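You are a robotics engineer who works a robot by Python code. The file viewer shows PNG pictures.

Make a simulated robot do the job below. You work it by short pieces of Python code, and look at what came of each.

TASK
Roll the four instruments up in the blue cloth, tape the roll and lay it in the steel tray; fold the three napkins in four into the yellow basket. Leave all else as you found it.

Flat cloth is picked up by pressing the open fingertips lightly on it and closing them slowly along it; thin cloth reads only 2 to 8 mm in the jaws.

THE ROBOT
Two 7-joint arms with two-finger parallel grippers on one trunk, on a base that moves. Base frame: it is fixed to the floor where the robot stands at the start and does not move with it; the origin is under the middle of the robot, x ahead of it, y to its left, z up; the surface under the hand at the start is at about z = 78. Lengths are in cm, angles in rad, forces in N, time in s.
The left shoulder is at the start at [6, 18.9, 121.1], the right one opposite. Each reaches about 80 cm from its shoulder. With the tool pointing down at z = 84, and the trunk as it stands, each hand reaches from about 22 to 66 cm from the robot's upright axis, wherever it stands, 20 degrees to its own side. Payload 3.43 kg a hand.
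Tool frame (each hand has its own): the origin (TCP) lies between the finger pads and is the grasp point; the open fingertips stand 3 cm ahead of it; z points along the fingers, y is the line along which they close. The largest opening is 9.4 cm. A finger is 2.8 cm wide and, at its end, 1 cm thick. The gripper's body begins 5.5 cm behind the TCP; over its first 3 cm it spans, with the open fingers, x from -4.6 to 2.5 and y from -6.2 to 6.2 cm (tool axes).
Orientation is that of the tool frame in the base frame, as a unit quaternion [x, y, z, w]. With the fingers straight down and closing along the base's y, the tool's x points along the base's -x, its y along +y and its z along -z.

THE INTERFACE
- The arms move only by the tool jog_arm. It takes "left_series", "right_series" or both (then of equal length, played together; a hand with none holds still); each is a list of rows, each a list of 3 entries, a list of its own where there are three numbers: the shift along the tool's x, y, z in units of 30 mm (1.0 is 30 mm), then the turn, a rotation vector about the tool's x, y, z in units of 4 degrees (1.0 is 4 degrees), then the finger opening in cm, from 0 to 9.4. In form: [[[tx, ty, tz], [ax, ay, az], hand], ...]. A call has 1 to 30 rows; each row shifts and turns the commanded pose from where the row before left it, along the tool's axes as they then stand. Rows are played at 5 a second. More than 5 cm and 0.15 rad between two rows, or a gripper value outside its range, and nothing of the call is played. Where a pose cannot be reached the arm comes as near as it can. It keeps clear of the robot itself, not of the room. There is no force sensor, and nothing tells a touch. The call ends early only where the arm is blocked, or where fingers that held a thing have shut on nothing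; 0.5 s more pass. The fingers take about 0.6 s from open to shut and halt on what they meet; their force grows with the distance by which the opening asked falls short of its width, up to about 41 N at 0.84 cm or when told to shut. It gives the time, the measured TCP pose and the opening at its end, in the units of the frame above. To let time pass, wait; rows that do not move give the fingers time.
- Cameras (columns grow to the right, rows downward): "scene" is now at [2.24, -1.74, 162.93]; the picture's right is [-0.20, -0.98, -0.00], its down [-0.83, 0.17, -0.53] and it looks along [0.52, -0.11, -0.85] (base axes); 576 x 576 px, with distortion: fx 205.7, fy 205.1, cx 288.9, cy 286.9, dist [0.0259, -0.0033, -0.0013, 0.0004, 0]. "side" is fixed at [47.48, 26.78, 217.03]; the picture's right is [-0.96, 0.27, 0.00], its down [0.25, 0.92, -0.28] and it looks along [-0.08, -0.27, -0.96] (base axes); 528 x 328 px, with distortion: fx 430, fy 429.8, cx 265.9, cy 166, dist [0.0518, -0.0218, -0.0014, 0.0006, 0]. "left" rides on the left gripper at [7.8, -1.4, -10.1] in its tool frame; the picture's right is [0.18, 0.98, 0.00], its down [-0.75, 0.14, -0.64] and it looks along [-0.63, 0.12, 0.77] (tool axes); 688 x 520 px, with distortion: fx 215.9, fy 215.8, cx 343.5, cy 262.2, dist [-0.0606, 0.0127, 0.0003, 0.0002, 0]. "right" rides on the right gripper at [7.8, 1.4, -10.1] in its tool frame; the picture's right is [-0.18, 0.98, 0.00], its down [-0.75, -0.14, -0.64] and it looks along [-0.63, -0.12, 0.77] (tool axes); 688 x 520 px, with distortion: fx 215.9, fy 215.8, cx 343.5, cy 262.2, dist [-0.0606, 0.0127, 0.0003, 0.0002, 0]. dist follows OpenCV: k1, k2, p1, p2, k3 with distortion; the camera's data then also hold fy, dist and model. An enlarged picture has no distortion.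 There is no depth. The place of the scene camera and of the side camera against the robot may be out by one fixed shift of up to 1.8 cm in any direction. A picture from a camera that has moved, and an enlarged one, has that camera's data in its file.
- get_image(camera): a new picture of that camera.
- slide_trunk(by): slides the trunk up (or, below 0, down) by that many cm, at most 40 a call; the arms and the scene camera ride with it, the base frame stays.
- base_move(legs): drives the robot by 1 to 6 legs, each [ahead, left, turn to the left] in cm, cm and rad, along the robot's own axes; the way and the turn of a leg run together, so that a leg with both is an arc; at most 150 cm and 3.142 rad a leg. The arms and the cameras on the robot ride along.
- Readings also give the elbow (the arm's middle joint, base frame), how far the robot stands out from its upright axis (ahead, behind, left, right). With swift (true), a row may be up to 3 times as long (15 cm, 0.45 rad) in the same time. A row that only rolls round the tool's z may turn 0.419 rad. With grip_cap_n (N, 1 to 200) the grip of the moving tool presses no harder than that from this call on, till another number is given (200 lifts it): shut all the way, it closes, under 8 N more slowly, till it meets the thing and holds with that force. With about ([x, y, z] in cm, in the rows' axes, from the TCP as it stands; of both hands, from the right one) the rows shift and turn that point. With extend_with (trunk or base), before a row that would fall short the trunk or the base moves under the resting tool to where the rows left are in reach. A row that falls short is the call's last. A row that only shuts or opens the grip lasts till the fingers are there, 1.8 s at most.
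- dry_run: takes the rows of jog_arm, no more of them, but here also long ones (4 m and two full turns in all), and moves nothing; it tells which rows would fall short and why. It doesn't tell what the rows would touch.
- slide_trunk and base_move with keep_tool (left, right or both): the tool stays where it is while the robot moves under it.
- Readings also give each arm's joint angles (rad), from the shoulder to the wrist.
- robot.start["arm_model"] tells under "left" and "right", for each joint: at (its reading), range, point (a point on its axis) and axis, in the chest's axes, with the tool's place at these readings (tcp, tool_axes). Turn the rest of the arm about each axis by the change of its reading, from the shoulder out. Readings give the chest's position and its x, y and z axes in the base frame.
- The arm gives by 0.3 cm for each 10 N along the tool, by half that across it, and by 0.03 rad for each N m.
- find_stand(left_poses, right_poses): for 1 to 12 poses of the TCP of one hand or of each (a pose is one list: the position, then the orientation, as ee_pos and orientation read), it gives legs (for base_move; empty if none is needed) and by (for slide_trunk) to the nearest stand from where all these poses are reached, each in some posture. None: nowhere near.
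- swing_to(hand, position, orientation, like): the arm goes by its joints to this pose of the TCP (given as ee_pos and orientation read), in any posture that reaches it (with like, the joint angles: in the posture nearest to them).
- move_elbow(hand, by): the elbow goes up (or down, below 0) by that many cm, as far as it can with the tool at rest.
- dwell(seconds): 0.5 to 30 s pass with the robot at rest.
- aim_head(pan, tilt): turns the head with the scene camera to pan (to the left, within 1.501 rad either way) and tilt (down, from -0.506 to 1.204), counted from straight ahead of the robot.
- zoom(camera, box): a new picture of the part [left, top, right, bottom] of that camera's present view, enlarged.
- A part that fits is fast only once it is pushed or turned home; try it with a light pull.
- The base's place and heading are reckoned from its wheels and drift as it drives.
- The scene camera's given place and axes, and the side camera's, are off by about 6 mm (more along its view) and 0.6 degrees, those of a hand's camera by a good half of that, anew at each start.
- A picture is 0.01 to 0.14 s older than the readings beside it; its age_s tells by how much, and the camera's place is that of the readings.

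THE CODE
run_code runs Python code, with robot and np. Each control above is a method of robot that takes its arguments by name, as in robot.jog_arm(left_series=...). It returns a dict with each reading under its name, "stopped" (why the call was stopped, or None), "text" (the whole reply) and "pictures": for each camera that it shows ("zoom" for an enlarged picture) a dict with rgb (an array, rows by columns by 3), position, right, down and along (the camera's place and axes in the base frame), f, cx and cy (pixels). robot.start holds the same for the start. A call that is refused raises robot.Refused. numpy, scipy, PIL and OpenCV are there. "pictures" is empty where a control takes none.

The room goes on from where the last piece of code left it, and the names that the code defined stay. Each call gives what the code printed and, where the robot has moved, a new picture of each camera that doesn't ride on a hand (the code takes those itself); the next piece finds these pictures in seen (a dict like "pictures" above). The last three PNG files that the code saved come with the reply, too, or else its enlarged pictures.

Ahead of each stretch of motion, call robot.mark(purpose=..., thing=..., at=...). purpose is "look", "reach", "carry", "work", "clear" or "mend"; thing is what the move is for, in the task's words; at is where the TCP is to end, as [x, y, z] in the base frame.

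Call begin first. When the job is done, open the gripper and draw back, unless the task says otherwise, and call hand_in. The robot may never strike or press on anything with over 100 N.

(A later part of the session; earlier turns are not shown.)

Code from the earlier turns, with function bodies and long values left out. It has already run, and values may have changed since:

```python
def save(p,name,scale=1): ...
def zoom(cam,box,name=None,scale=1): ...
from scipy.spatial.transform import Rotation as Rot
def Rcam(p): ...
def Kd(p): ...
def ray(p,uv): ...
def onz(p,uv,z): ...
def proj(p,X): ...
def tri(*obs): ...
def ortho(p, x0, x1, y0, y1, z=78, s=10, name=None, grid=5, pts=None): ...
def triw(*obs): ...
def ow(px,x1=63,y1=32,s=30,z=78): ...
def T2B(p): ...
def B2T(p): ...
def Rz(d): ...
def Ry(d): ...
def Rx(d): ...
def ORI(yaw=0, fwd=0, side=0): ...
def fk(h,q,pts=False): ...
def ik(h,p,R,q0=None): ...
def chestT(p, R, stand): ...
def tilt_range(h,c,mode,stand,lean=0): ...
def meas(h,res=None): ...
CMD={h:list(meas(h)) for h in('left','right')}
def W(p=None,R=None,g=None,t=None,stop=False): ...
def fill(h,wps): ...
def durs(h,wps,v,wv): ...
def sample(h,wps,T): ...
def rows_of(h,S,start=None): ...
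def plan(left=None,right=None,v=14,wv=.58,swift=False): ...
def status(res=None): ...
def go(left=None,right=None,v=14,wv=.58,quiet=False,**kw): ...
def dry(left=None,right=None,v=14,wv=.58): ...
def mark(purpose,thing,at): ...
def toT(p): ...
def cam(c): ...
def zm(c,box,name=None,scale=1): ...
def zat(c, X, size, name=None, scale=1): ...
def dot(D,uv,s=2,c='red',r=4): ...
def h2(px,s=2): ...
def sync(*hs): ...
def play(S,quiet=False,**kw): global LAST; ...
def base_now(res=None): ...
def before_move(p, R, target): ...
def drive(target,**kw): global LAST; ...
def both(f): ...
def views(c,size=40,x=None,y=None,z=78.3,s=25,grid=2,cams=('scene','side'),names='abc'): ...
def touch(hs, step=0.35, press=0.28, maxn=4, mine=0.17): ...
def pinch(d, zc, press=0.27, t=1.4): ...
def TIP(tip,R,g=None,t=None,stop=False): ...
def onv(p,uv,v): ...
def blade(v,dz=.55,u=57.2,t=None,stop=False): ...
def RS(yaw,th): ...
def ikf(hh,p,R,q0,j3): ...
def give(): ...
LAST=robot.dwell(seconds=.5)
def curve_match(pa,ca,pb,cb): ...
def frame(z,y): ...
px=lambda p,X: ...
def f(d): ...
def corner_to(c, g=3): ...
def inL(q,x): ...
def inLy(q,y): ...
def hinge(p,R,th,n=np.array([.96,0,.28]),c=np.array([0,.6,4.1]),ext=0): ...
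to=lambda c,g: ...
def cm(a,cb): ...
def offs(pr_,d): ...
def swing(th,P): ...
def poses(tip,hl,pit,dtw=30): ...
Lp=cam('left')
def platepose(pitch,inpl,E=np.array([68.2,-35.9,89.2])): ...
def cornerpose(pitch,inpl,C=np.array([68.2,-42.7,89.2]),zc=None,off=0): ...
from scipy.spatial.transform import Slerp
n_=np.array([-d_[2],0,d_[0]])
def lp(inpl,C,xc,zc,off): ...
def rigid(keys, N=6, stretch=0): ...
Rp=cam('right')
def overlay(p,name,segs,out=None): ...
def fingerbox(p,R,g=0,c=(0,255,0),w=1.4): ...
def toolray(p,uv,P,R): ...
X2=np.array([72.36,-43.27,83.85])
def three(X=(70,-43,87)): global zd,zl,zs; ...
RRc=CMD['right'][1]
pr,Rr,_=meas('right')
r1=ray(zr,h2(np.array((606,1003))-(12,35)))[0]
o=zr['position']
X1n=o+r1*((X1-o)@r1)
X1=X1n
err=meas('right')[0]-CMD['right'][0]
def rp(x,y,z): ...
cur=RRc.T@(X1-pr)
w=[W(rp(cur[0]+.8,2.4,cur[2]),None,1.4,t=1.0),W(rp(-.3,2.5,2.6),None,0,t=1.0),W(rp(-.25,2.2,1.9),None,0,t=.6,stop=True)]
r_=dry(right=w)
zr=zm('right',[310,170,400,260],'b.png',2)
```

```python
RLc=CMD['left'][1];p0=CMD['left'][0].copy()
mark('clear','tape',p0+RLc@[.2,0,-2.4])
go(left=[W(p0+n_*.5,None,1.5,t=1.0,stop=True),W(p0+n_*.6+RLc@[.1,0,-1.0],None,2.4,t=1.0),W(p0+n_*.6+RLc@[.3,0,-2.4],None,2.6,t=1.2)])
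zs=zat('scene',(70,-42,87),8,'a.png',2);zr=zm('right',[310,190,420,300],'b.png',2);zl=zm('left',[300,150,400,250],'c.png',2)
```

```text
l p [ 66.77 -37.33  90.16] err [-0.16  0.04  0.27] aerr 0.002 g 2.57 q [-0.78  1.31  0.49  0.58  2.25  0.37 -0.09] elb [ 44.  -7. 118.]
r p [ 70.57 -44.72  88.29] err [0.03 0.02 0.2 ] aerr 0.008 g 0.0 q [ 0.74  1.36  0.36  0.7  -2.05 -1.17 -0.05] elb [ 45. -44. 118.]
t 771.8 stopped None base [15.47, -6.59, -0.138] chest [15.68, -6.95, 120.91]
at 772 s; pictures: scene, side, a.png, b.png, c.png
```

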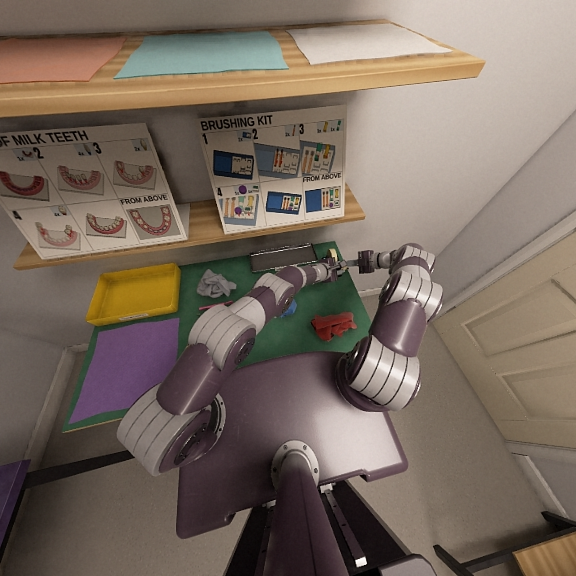

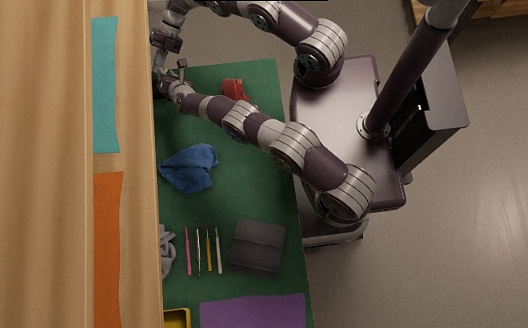

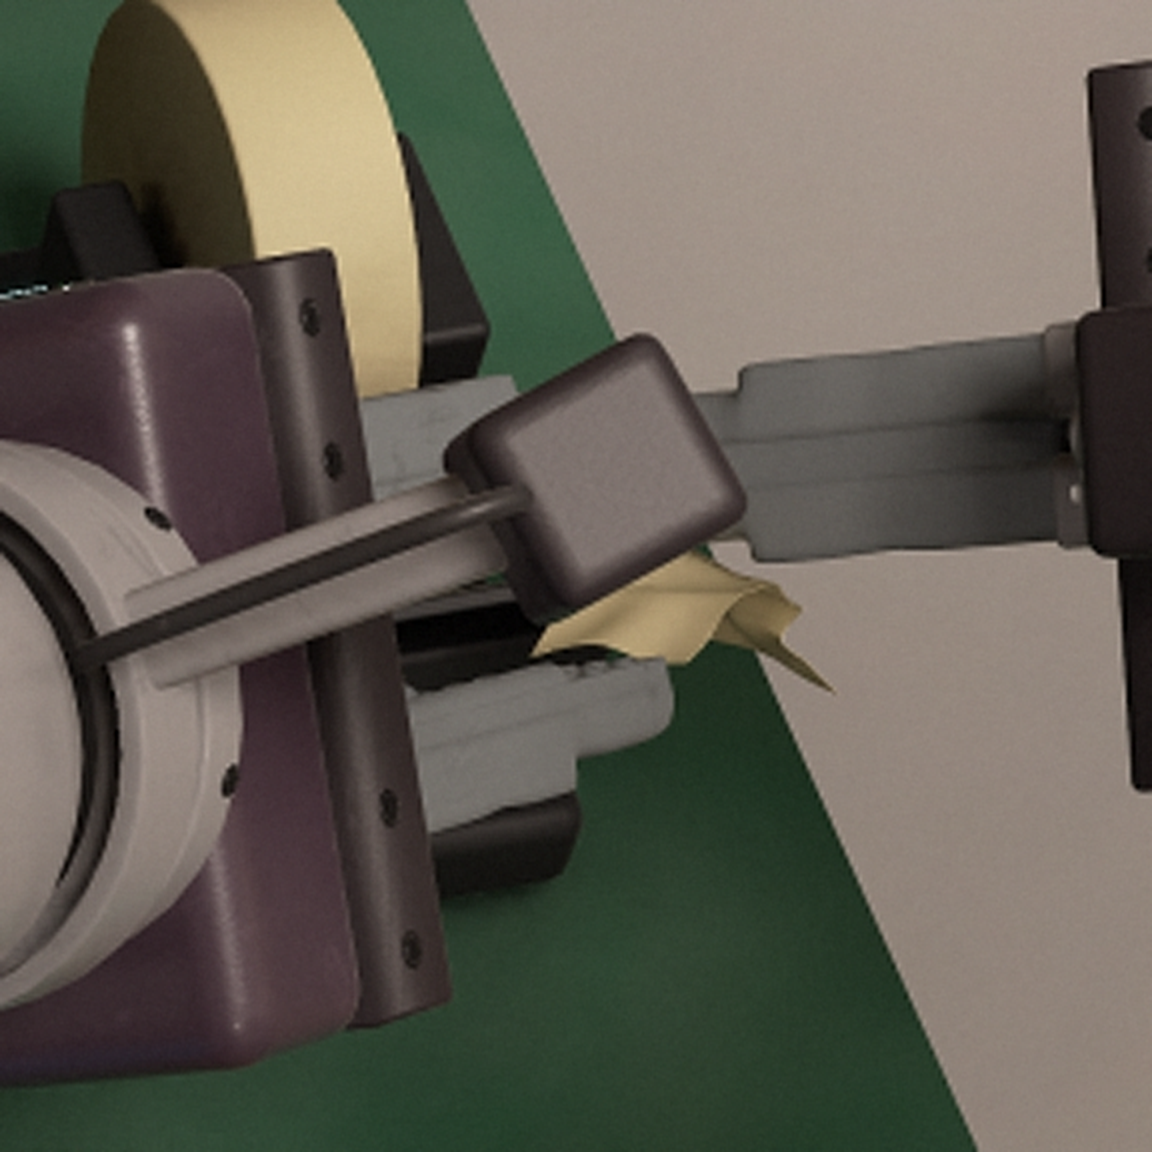

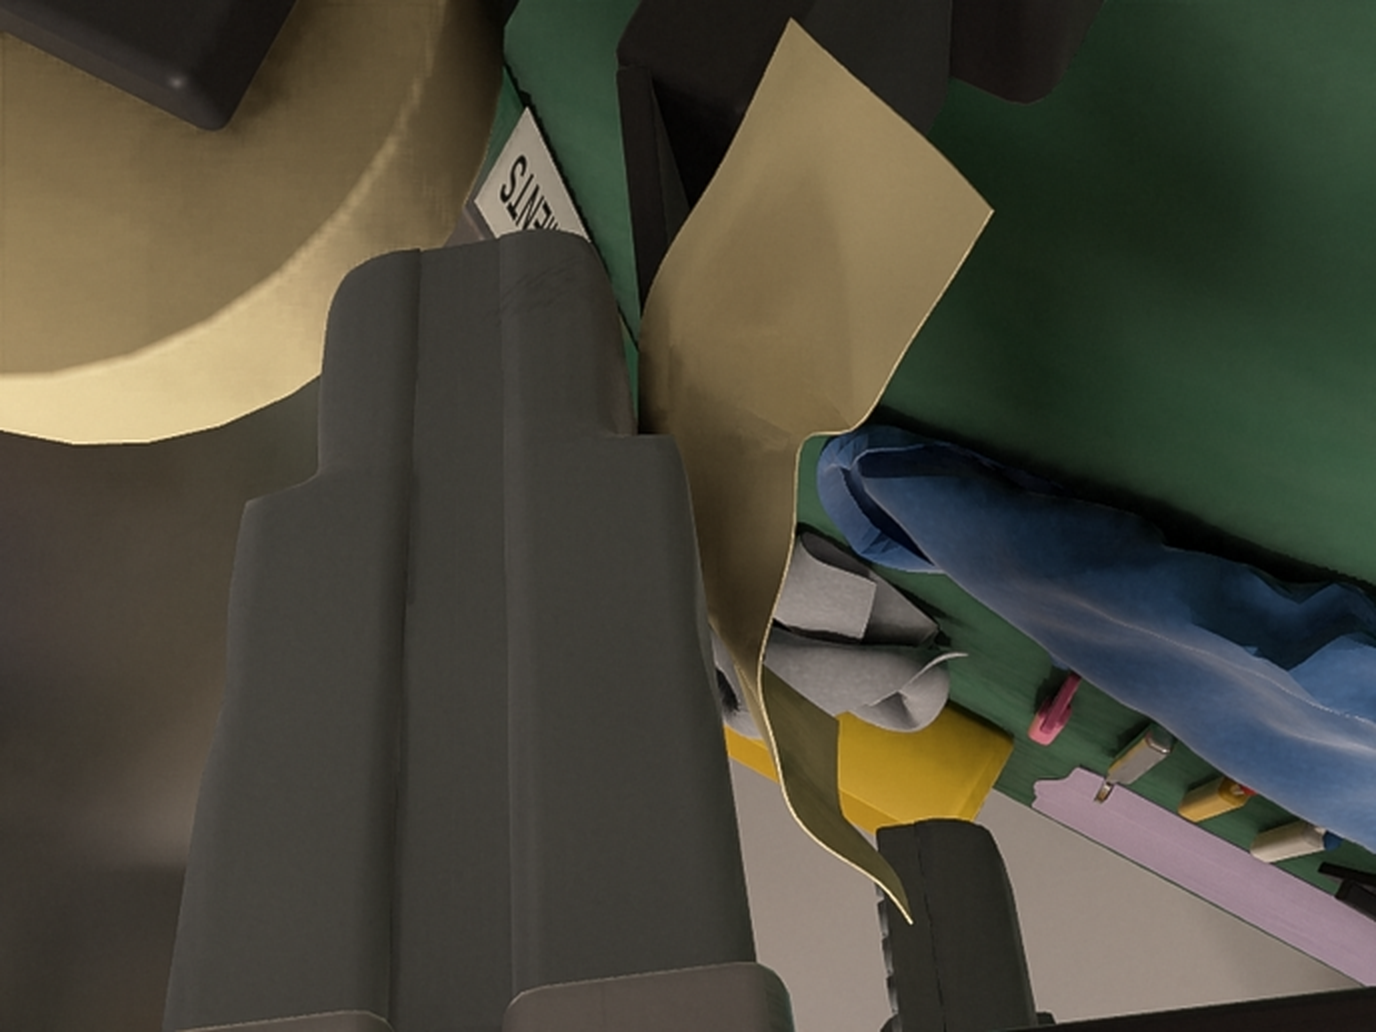

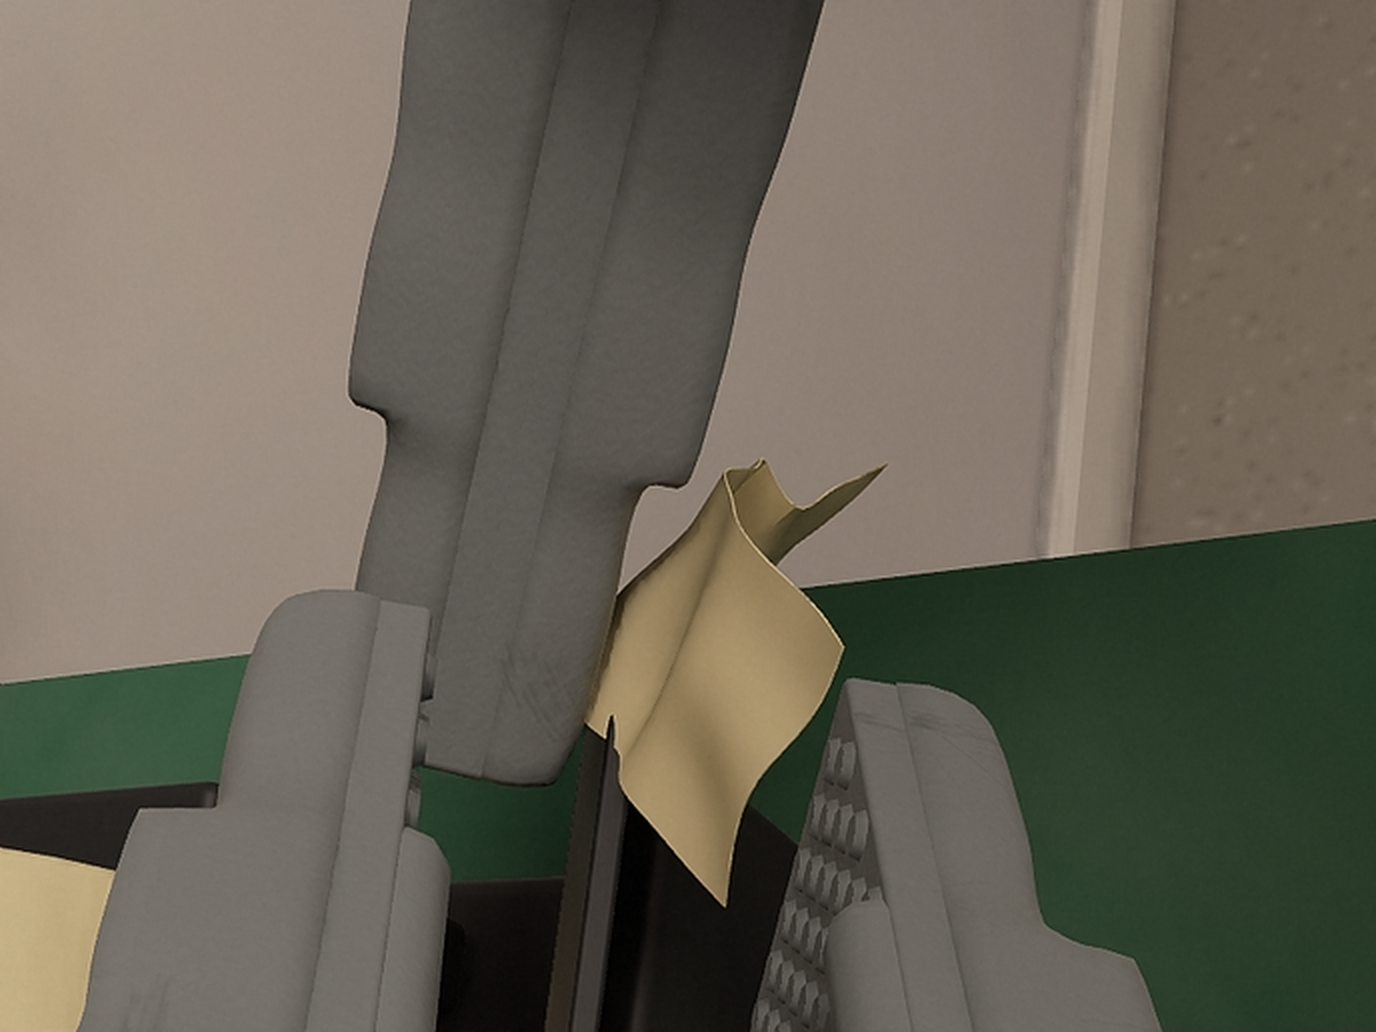

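```python
mark('clear','tape',rp(-.25,2.1,1.9))
go(right=[W(rp(-.25,1.5,1.6),t=.8),W(rp(-.25,2.1,1.9),t=.6)])
zd=zat('side',(70,-43,87),10,'a.png',2);zr=zm('right',[310,190,420,300],'b.png',2);zl=zm('left',[300,150,400,250],'c.png',2)
```

```text
l p [ 66.74 -37.33  90.17] err [-0.19  0.03  0.28] aerr 0.003 g 2.57 q [-0.77  1.31  0.49  0.58  2.25  0.37 -0.08] elb [ 44.  -7. 118.]
r p [ 71.12 -44.93  89.03] err [-0.16  0.07  0.09] aerr 0.005 g 0.0 q [ 0.73  1.37  0.34  0.68 -2.06 -1.18 -0.02] elb [ 45. -44. 118.]
t 773.6 stopped None base [15.47, -6.59, -0.138] chest [15.61, -6.94, 120.9]
at 774 s; pictures: scene, side, a.png, b.png, c.png
```

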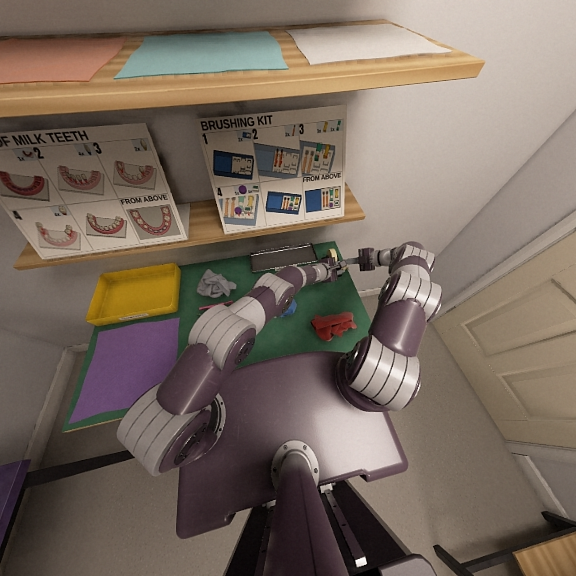

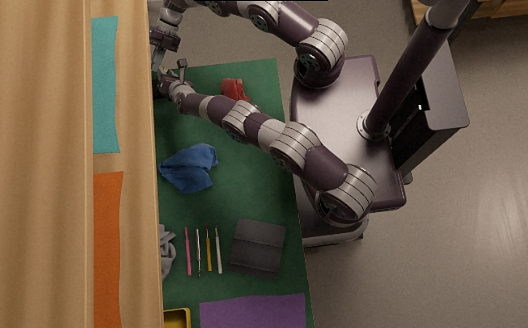

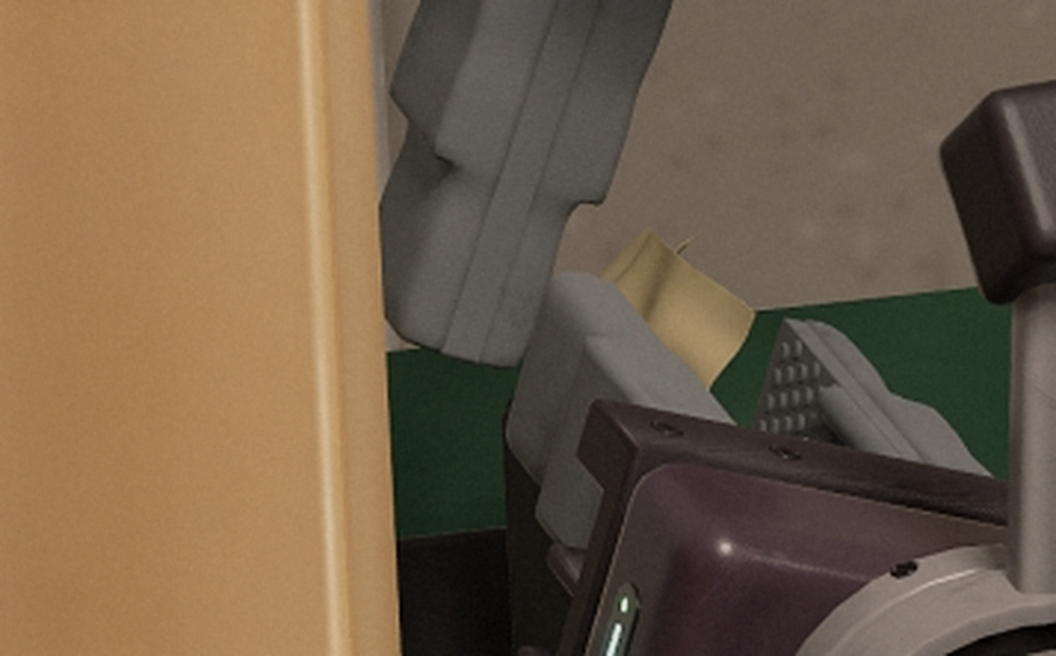

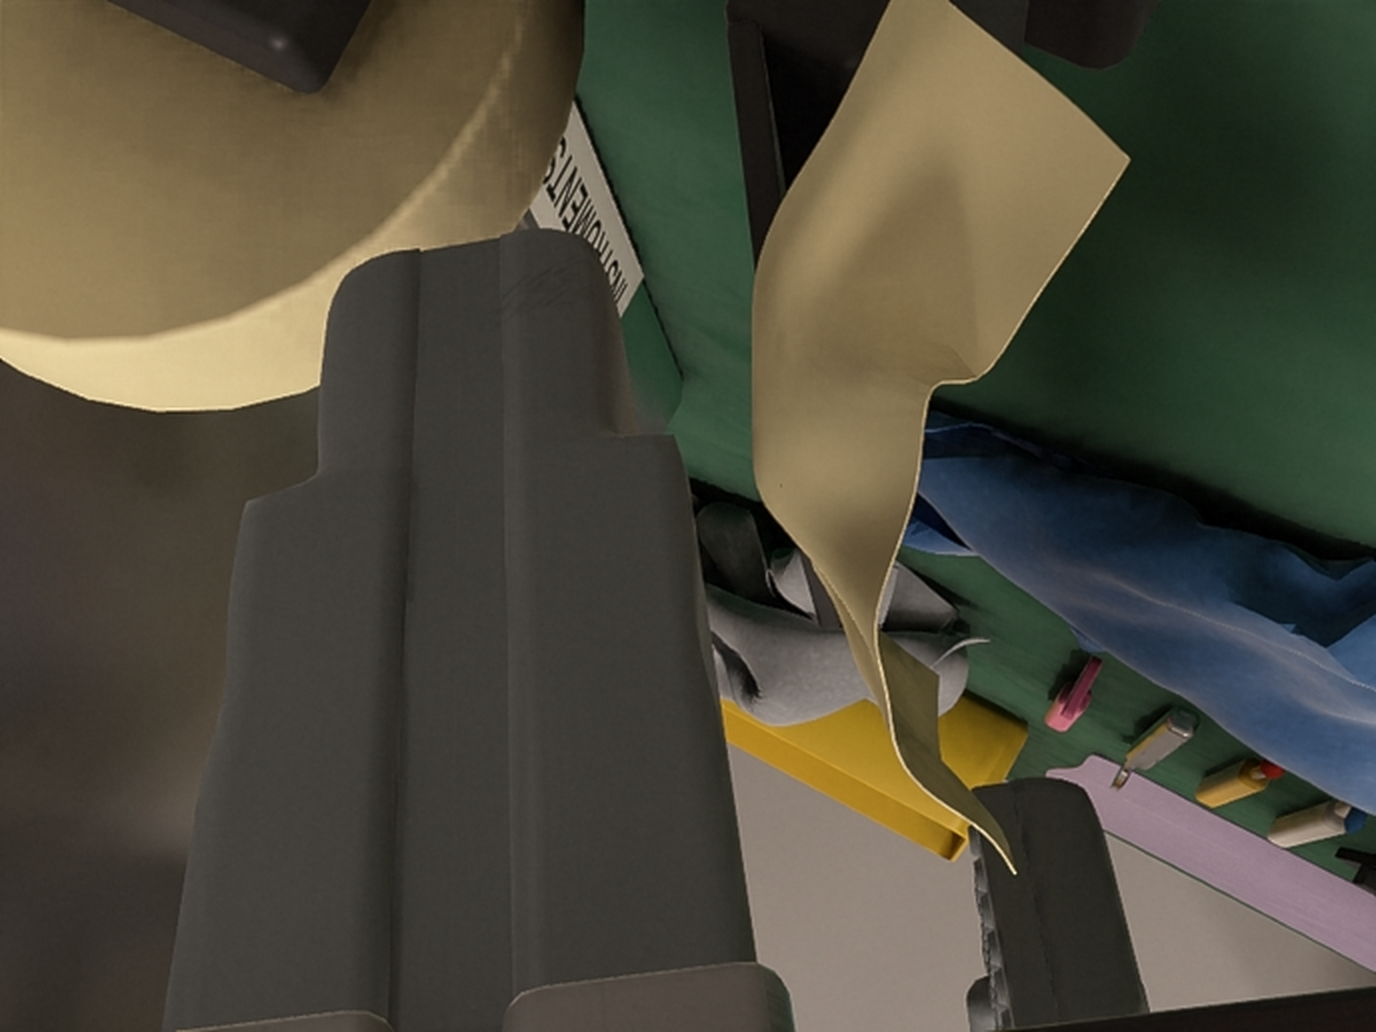

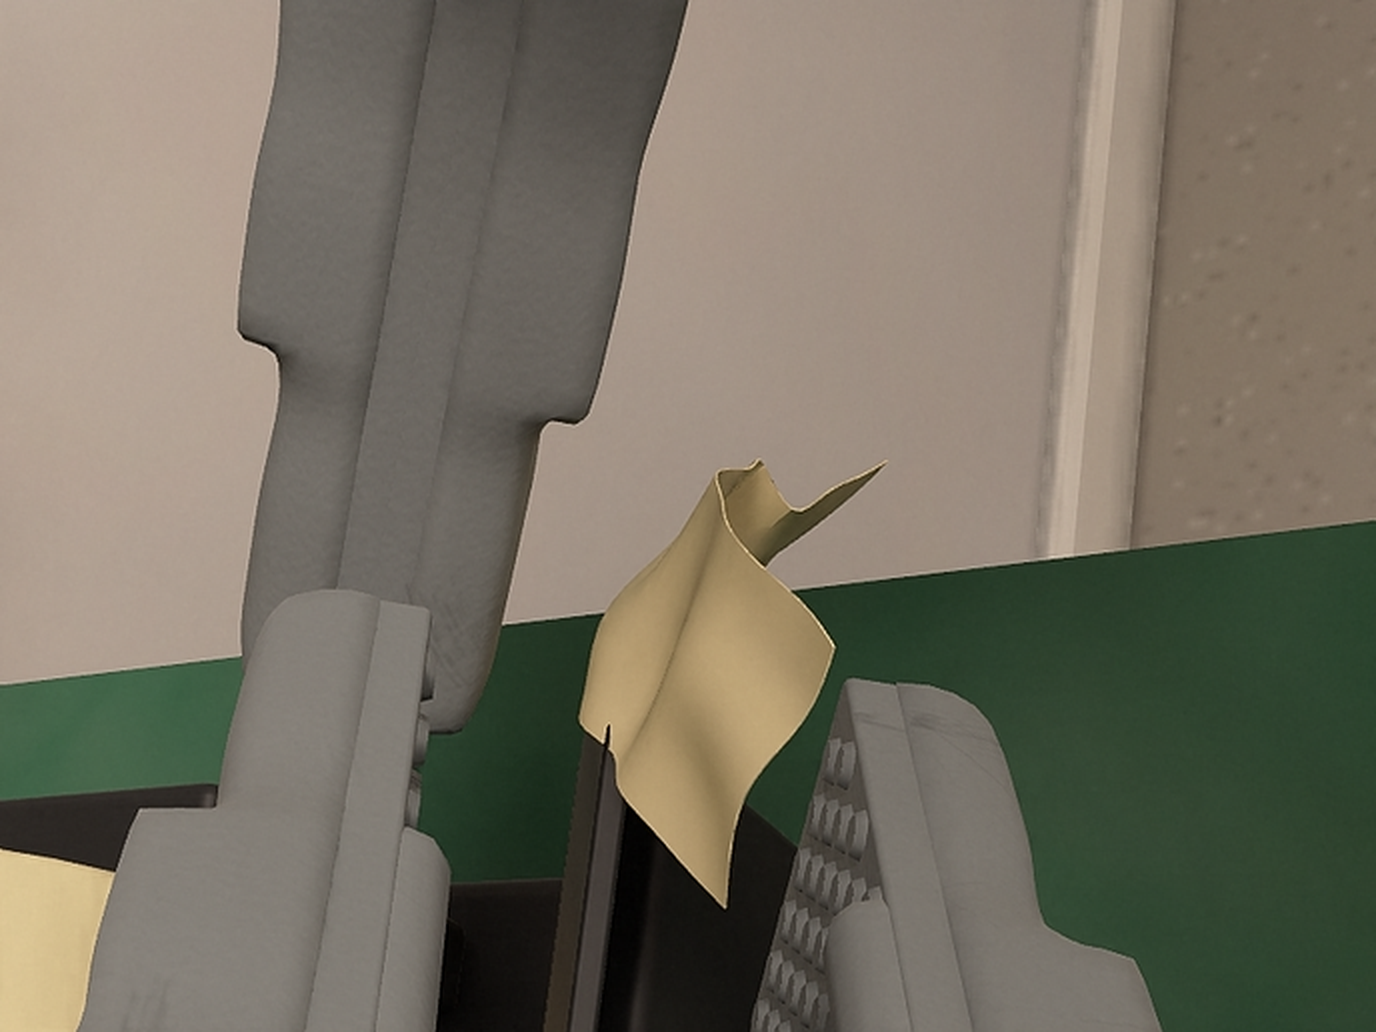

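```python
print(np.round(robot.start['left_joint angles'],2),np.round(robot.start['right_joint angles'],2))
def stand_now():
    u,v,h=base_now();return (u,v,np.degrees(h),LAST['chest position'][2])
def ikpath(h,keys,N=5,stand=None,show=True):
    stand=stand or stand_now();q=np.array(LAST[h+'_joint angles']);p0,R0=CMD[h][0],CMD[h][1]
    for p1,R1 in keys:
        p1=np.array(p1,float);sl=Slerp([0,1],Rot.from_matrix([R0,R1]))
        for s in np.linspace(0,1,N+1)[1:]:
            p,R=p0+(p1-p0)*s,sl(s).as_matrix();q,e=ik(h,*chestT(p,R,stand),q)
            if show: print(h[0],p.round(1),q.round(2),round(e,2))
        p0,R0=p1,R1
    return q
ikpath('left',[(CMD['left'][0]+RLc@[0,0,-5],RLc),([56,0,95],ORI(-90,10))])
ikpath('right',[(CMD['right'][0]+RRc@[0,-1,-4],RRc),([58,-35,97],ORI(90,38)),([54,-22,95],ORI(90,10))])
zc_=zat('side',[65,-9,79],32,'a.png',2)
```

```text
[-0.28  0.72  0.29  1.4   0.    0.74  0.28] [ 0.24 -0.06  0.65  2.03 -0.    0.52 -0.25]
l [ 66.6 -36.6  90.4] [-0.77  1.3   0.49  0.6   2.24  0.38 -0.08] 0.0
l [ 66.2 -35.8  90.9] [-0.76  1.23  0.57  0.62  2.28  0.4  -0.13] 0.0
l [ 65.8 -35.1  91.4] [-0.76  1.16  0.63  0.65  2.31  0.42 -0.17] 0.0
l [ 65.4 -34.3  92. ] [-0.75  1.1   0.68  0.68  2.34  0.44 -0.2 ] 0.0
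l [ 65.  -33.5  92.5] [-0.74  1.04  0.73  0.71  2.36  0.45 -0.23] 0.0
l [ 63.2 -26.8  93. ] [-0.59  0.92  0.7   0.93  1.74  0.62 -0.34] 0.0
l [ 61.4 -20.1  93.5] [-0.49  0.83  0.67  1.05  1.21  0.69 -0.5 ] 0.0
l [ 59.6 -13.4  94. ] [-0.45  0.69  0.68  1.18  0.77  0.66 -0.72] 0.0
l [57.8 -6.7 94.5] [-0.45  0.51  0.75  1.36  0.37  0.5  -0.93] 0.0
l [56.  0. 95.] [-0.45  0.22  1.01  1.5  -0.28  0.27 -0.86] 0.0
r [ 71.  -45.5  89.5] [ 0.74  1.41  0.3   0.65 -2.09 -1.2   0.03] 0.0
r [ 70.8 -46.1  90.1] [ 0.75  1.4   0.29  0.65 -2.1  -1.21  0.03] 0.0
r [ 70.6 -46.6  90.7] [ 0.76  1.39  0.29  0.66 -2.1  -1.23  0.03] 0.0
r [ 70.3 -47.1  91.3] [ 0.77  1.38  0.29  0.66 -2.11 -1.24  0.04] 0.0
r [ 70.1 -47.7  91.9] [ 0.78  1.37  0.28  0.66 -2.12 -1.25  0.04] 0.0
r [ 67.7 -45.1  92.9] [ 0.76  1.    0.54  0.99 -2.   -0.99 -0.18] 0.0
r [ 65.2 -42.6  93.9] [ 0.72  0.73  0.74  1.21 -1.82 -0.79 -0.39] 0.0
r [ 62.8 -40.1  94.9] [ 0.67  0.46  0.96  1.35 -1.57 -0.63 -0.62] 0.0
r [ 60.4 -37.5  96. ] [ 0.59  0.16  1.22  1.43 -1.25 -0.5  -0.85] 0.0
r [ 58. -35.  97.] [ 0.47 -0.2   1.52  1.45 -0.89 -0.36 -1.09] 0.0
r [ 57.2 -32.4  96.6] [ 0.36 -0.21  1.48  1.5  -0.86 -0.25 -1.03] 0.0
r [ 56.4 -29.8  96.2] [ 0.26 -0.17  1.4   1.56 -0.85 -0.15 -0.96] 0.0
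r [ 55.6 -27.2  95.8] [ 0.15 -0.08  1.26  1.64 -0.83 -0.07 -0.89] 0.0
r [ 54.8 -24.6  95.4] [ 0.05  0.08  1.06  1.75 -0.79 -0.02 -0.83] 0.0
r [ 54. -22.  95.] [-0.04  0.3   0.74  1.92 -0.73  0.01 -0.8 ] 0.0
at 774 s; pictures: a.png
```

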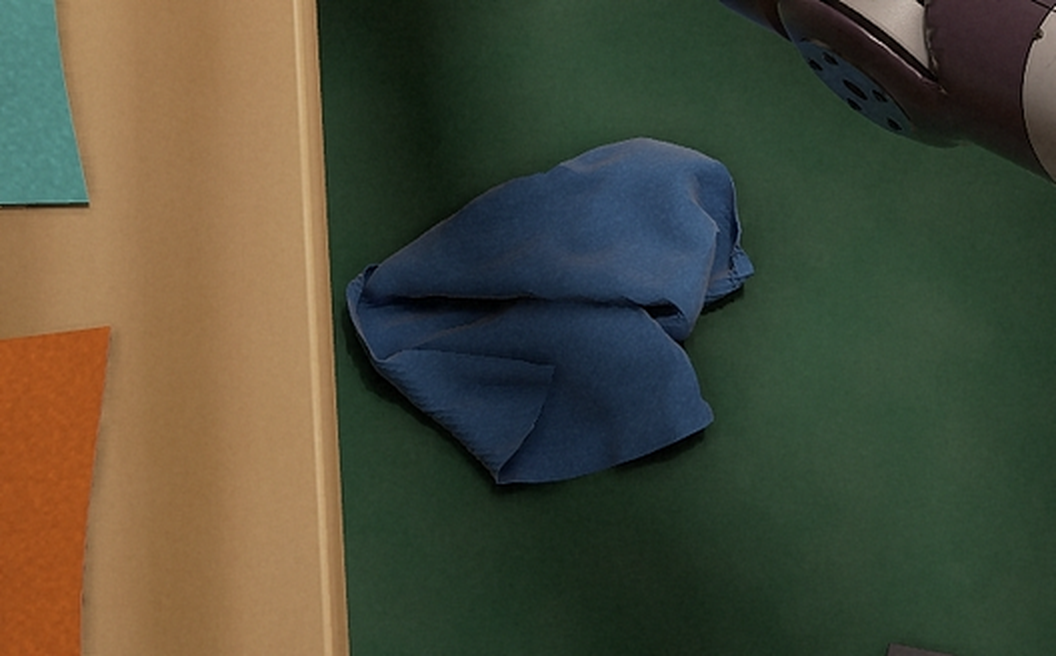

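```python
mark('reach','blue cloth',[56,2,94])
wl=[W(CMD['left'][0]+RLc@[.5,0,-4],RLc,2.6),W([62,-22,96],None,2.9),W([56,2,94],ORI(-20,5),2.9)]
wr=[W(CMD['right'][0]+RRc@[0,-1.5,-3.5],RRc,0),W([62,-42,98],ORI(90,36),1),W([53,-19,95],ORI(20,5),2.9)]
sl=Slerp([0,1],Rot.from_matrix([RLc,ORI(-20,5)]));wl[1]['R']=sl(.35).as_matrix()
ikpath('left',[(w['p'],w['R']) for w in wl],3);ikpath('right',[(w['p'],w['R']) for w in wr],3)
r_=dry(left=wl,right=wr)
```

```text
l [ 66.4 -36.5  90.7] [-0.77  1.27  0.52  0.61  2.26  0.38 -0.1 ] 0.0
l [ 65.8 -35.5  91.5] [-0.76  1.18  0.61  0.64  2.31  0.41 -0.15] 0.0
l [ 65.2 -34.6  92.3] [-0.76  1.09  0.69  0.68  2.35  0.43 -0.2 ] 0.0
l [ 64.1 -30.4  93.5] [-0.68  0.94  0.69  0.9   2.07  0.47 -0.19] 0.0
l [ 63.1 -26.2  94.8] [-0.62  0.83  0.66  1.08  1.79  0.49 -0.18] 0.0
l [ 62. -22.  96.] [-0.56  0.74  0.6   1.24  1.5   0.49 -0.15] 0.0
l [ 60.  -14.   95.3] [-0.48  0.67  0.55  1.43  1.06  0.45 -0.18] 0.0
l [58.  -6.  94.7] [-0.42  0.6   0.51  1.61  0.6   0.36 -0.17] 0.0
l [56.  2. 94.] [-0.37  0.45  0.67  1.7  -0.13  0.24  0.15] 0.0
r [ 71.1 -45.8  89.9] [ 0.74  1.41  0.29  0.64 -2.09 -1.21  0.03] 0.0
r [ 70.9 -46.6  90.9] [ 0.76  1.4   0.28  0.65 -2.11 -1.23  0.05] 0.0
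r [ 70.7 -47.4  91.9] [ 0.77  1.38  0.27  0.65 -2.12 -1.25  0.06] 0.0
r [ 67.8 -45.6  93.9] [ 0.74  0.91  0.57  1.06 -1.98 -0.88 -0.2 ] 0.0
r [ 64.9 -43.8  96. ] [ 0.69  0.54  0.84  1.29 -1.73 -0.59 -0.44] 0.0
r [ 62. -42.  98.] [ 0.59  0.11  1.23  1.32 -1.4  -0.34 -0.68] 0.0
r [ 59.  -34.3  97. ] [ 0.33 -0.04  1.28  1.48 -1.08 -0.08 -0.38] 0.0
r [ 56.  -26.7  96. ] [ 0.07  0.04  1.11  1.66 -0.71  0.09 -0.11] 0.0
r [ 53. -19.  95.] [-0.14  0.11  1.05  1.66 -0.05  0.24 -0.16] 0.0
21 rows; every row is in reach
at 774 s; pictures: scene, side
```

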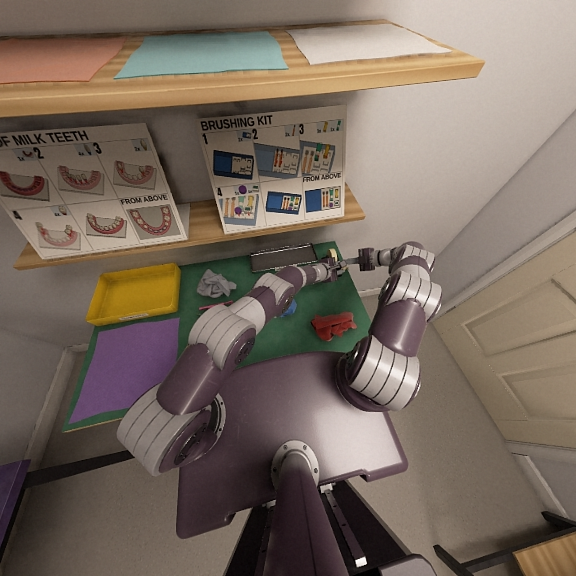

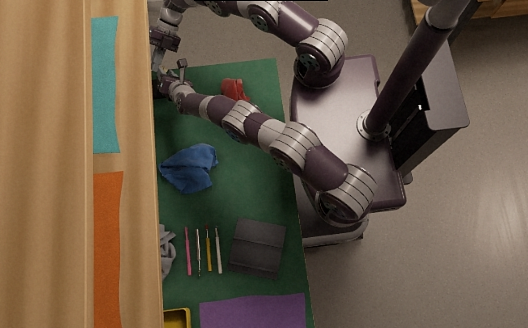

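```python
go(left=wl,right=wr)
def look2(u0,u1,v0,v1,s=30,zl_=77.9,zr_=78.8):
    global Lp,Rp
    Lp=cam('left');Rp=cam('right')
    ortho(Lp,u0,u1,v0,v1,z=zl_,s=s,name='a.png');ortho(Rp,u0,u1,v0,v1,z=zr_,s=s,name='b.png')
zL=zat('left',[64,-8,79],26,'a.png',2);zR=zat('right',[62,-10,80],26,'b.png',2);zs=zat('scene',[69.5,-43,87.5],8,'c.png',1)
```

```text
l p [55.84  2.   94.13] err [-0.16  0.    0.13] aerr 0.008 g 2.87 q [-0.37  0.54  0.51  1.84 -0.15  0.18  0.17] elb [ 44.   6. 140.]
r p [ 52.82 -18.97  95.03] err [-0.18  0.03  0.03] aerr 0.004 g 2.71 q [-0.15  0.17  0.95  1.75 -0.08  0.18 -0.13] elb [ 40. -21. 141.]
t 778.9 stopped None base [15.47, -6.59, -0.138] chest [15.59, -6.7, 121.16]
at 779 s; pictures: scene, side, a.png, b.png, c.png
```

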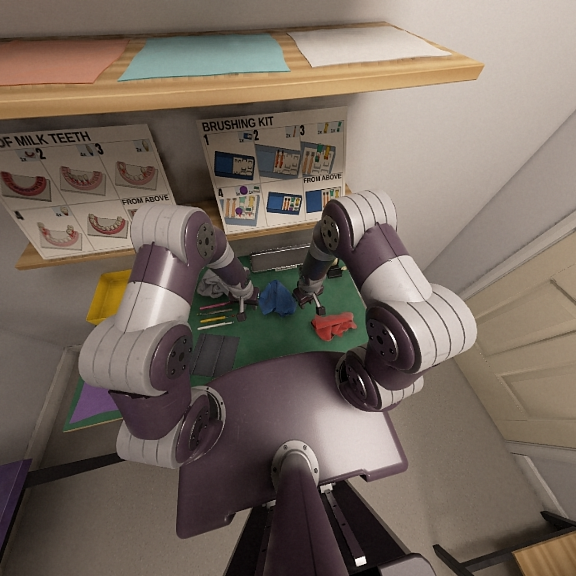

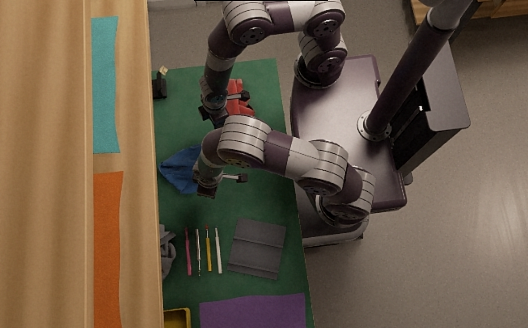

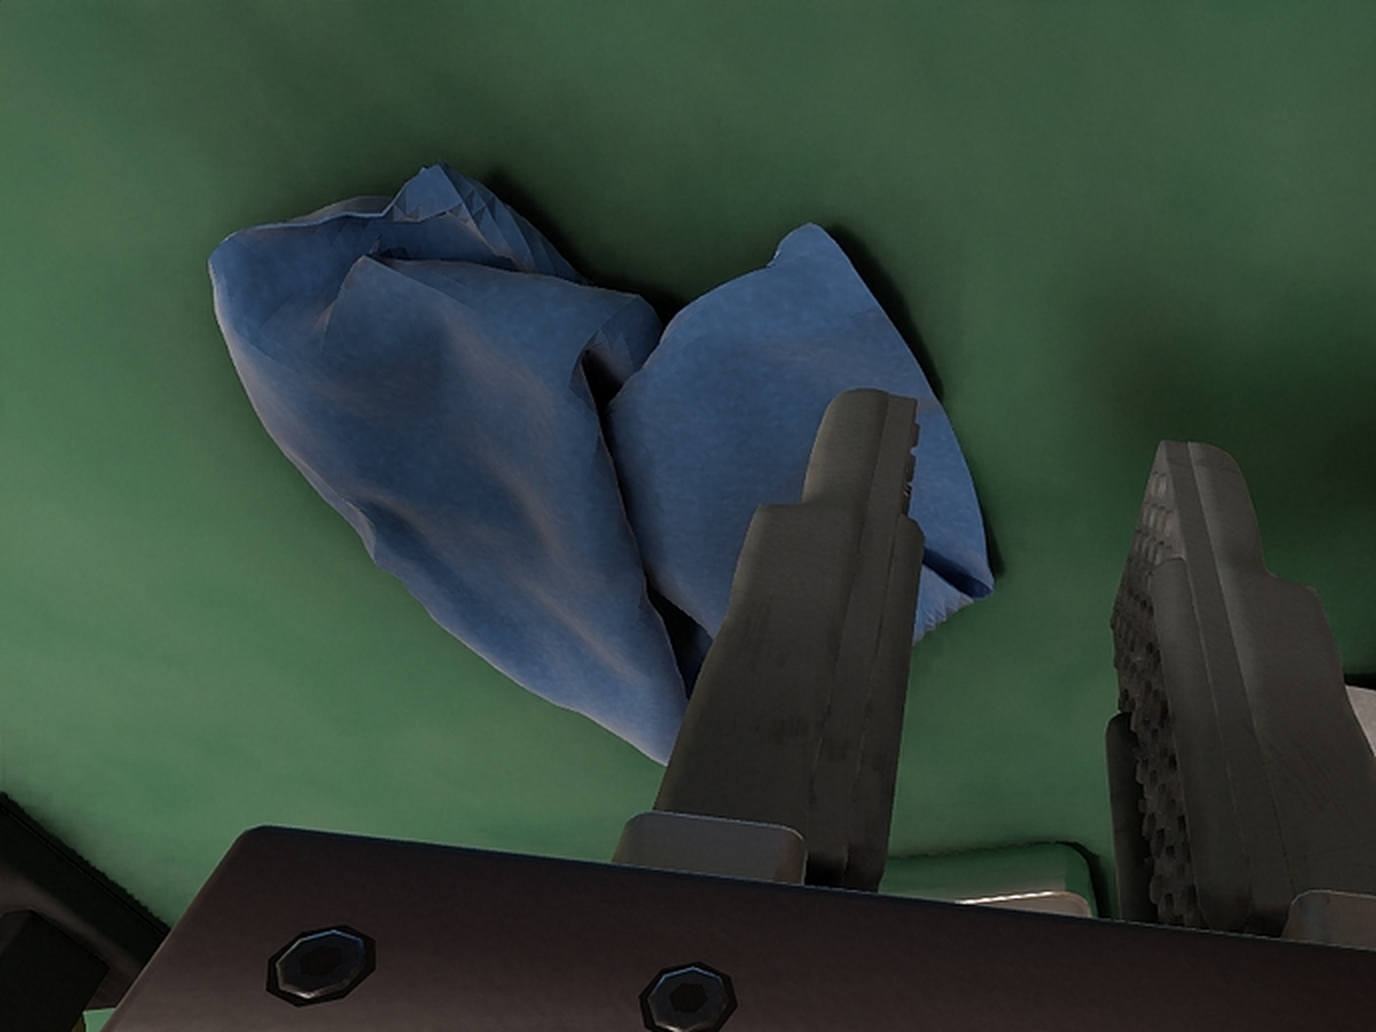

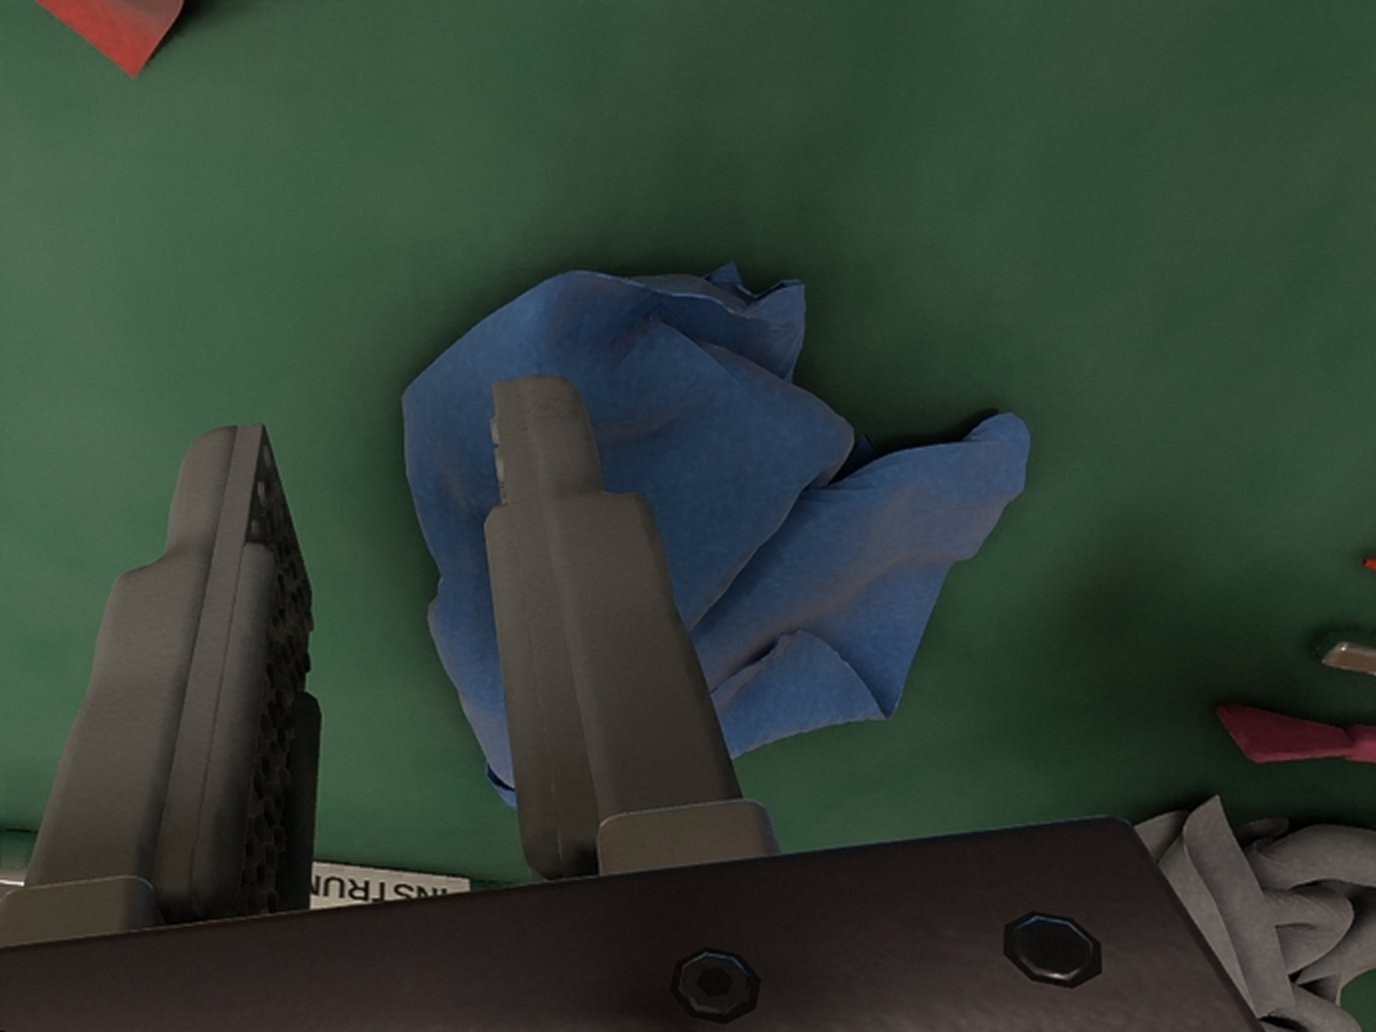

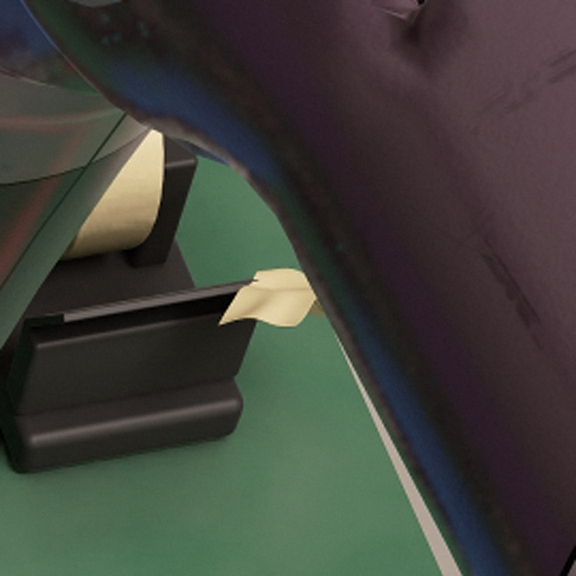

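```python
zL2=zat('left',[58,-11,80],13,'a.png',2);zR2=zat('right',[57.5,-10,80.5],12,'b.png',2);zs=zat('scene',[64,-9.5,80],26,'c.png',2)
print('B',tri((zR,h2((797,631))),(zc_,h2((553,367)))))
print('C',tri((zR,h2((652,317))),(zL,h2((363,257)))))
print('A',tri((zR,h2((1015,415))),(zL,h2((812,225)))))
```

```text
B (array([63.59, -6.27, 81.68]), array([0.13, 0.13]))
C (array([ 56.11, -12.4 ,  79.65]), array([0.49, 0.49]))
A (array([57.13, -2.79, 79.49]), array([0.52, 0.52]))
at 779 s; pictures: a.png, b.png, c.png
```

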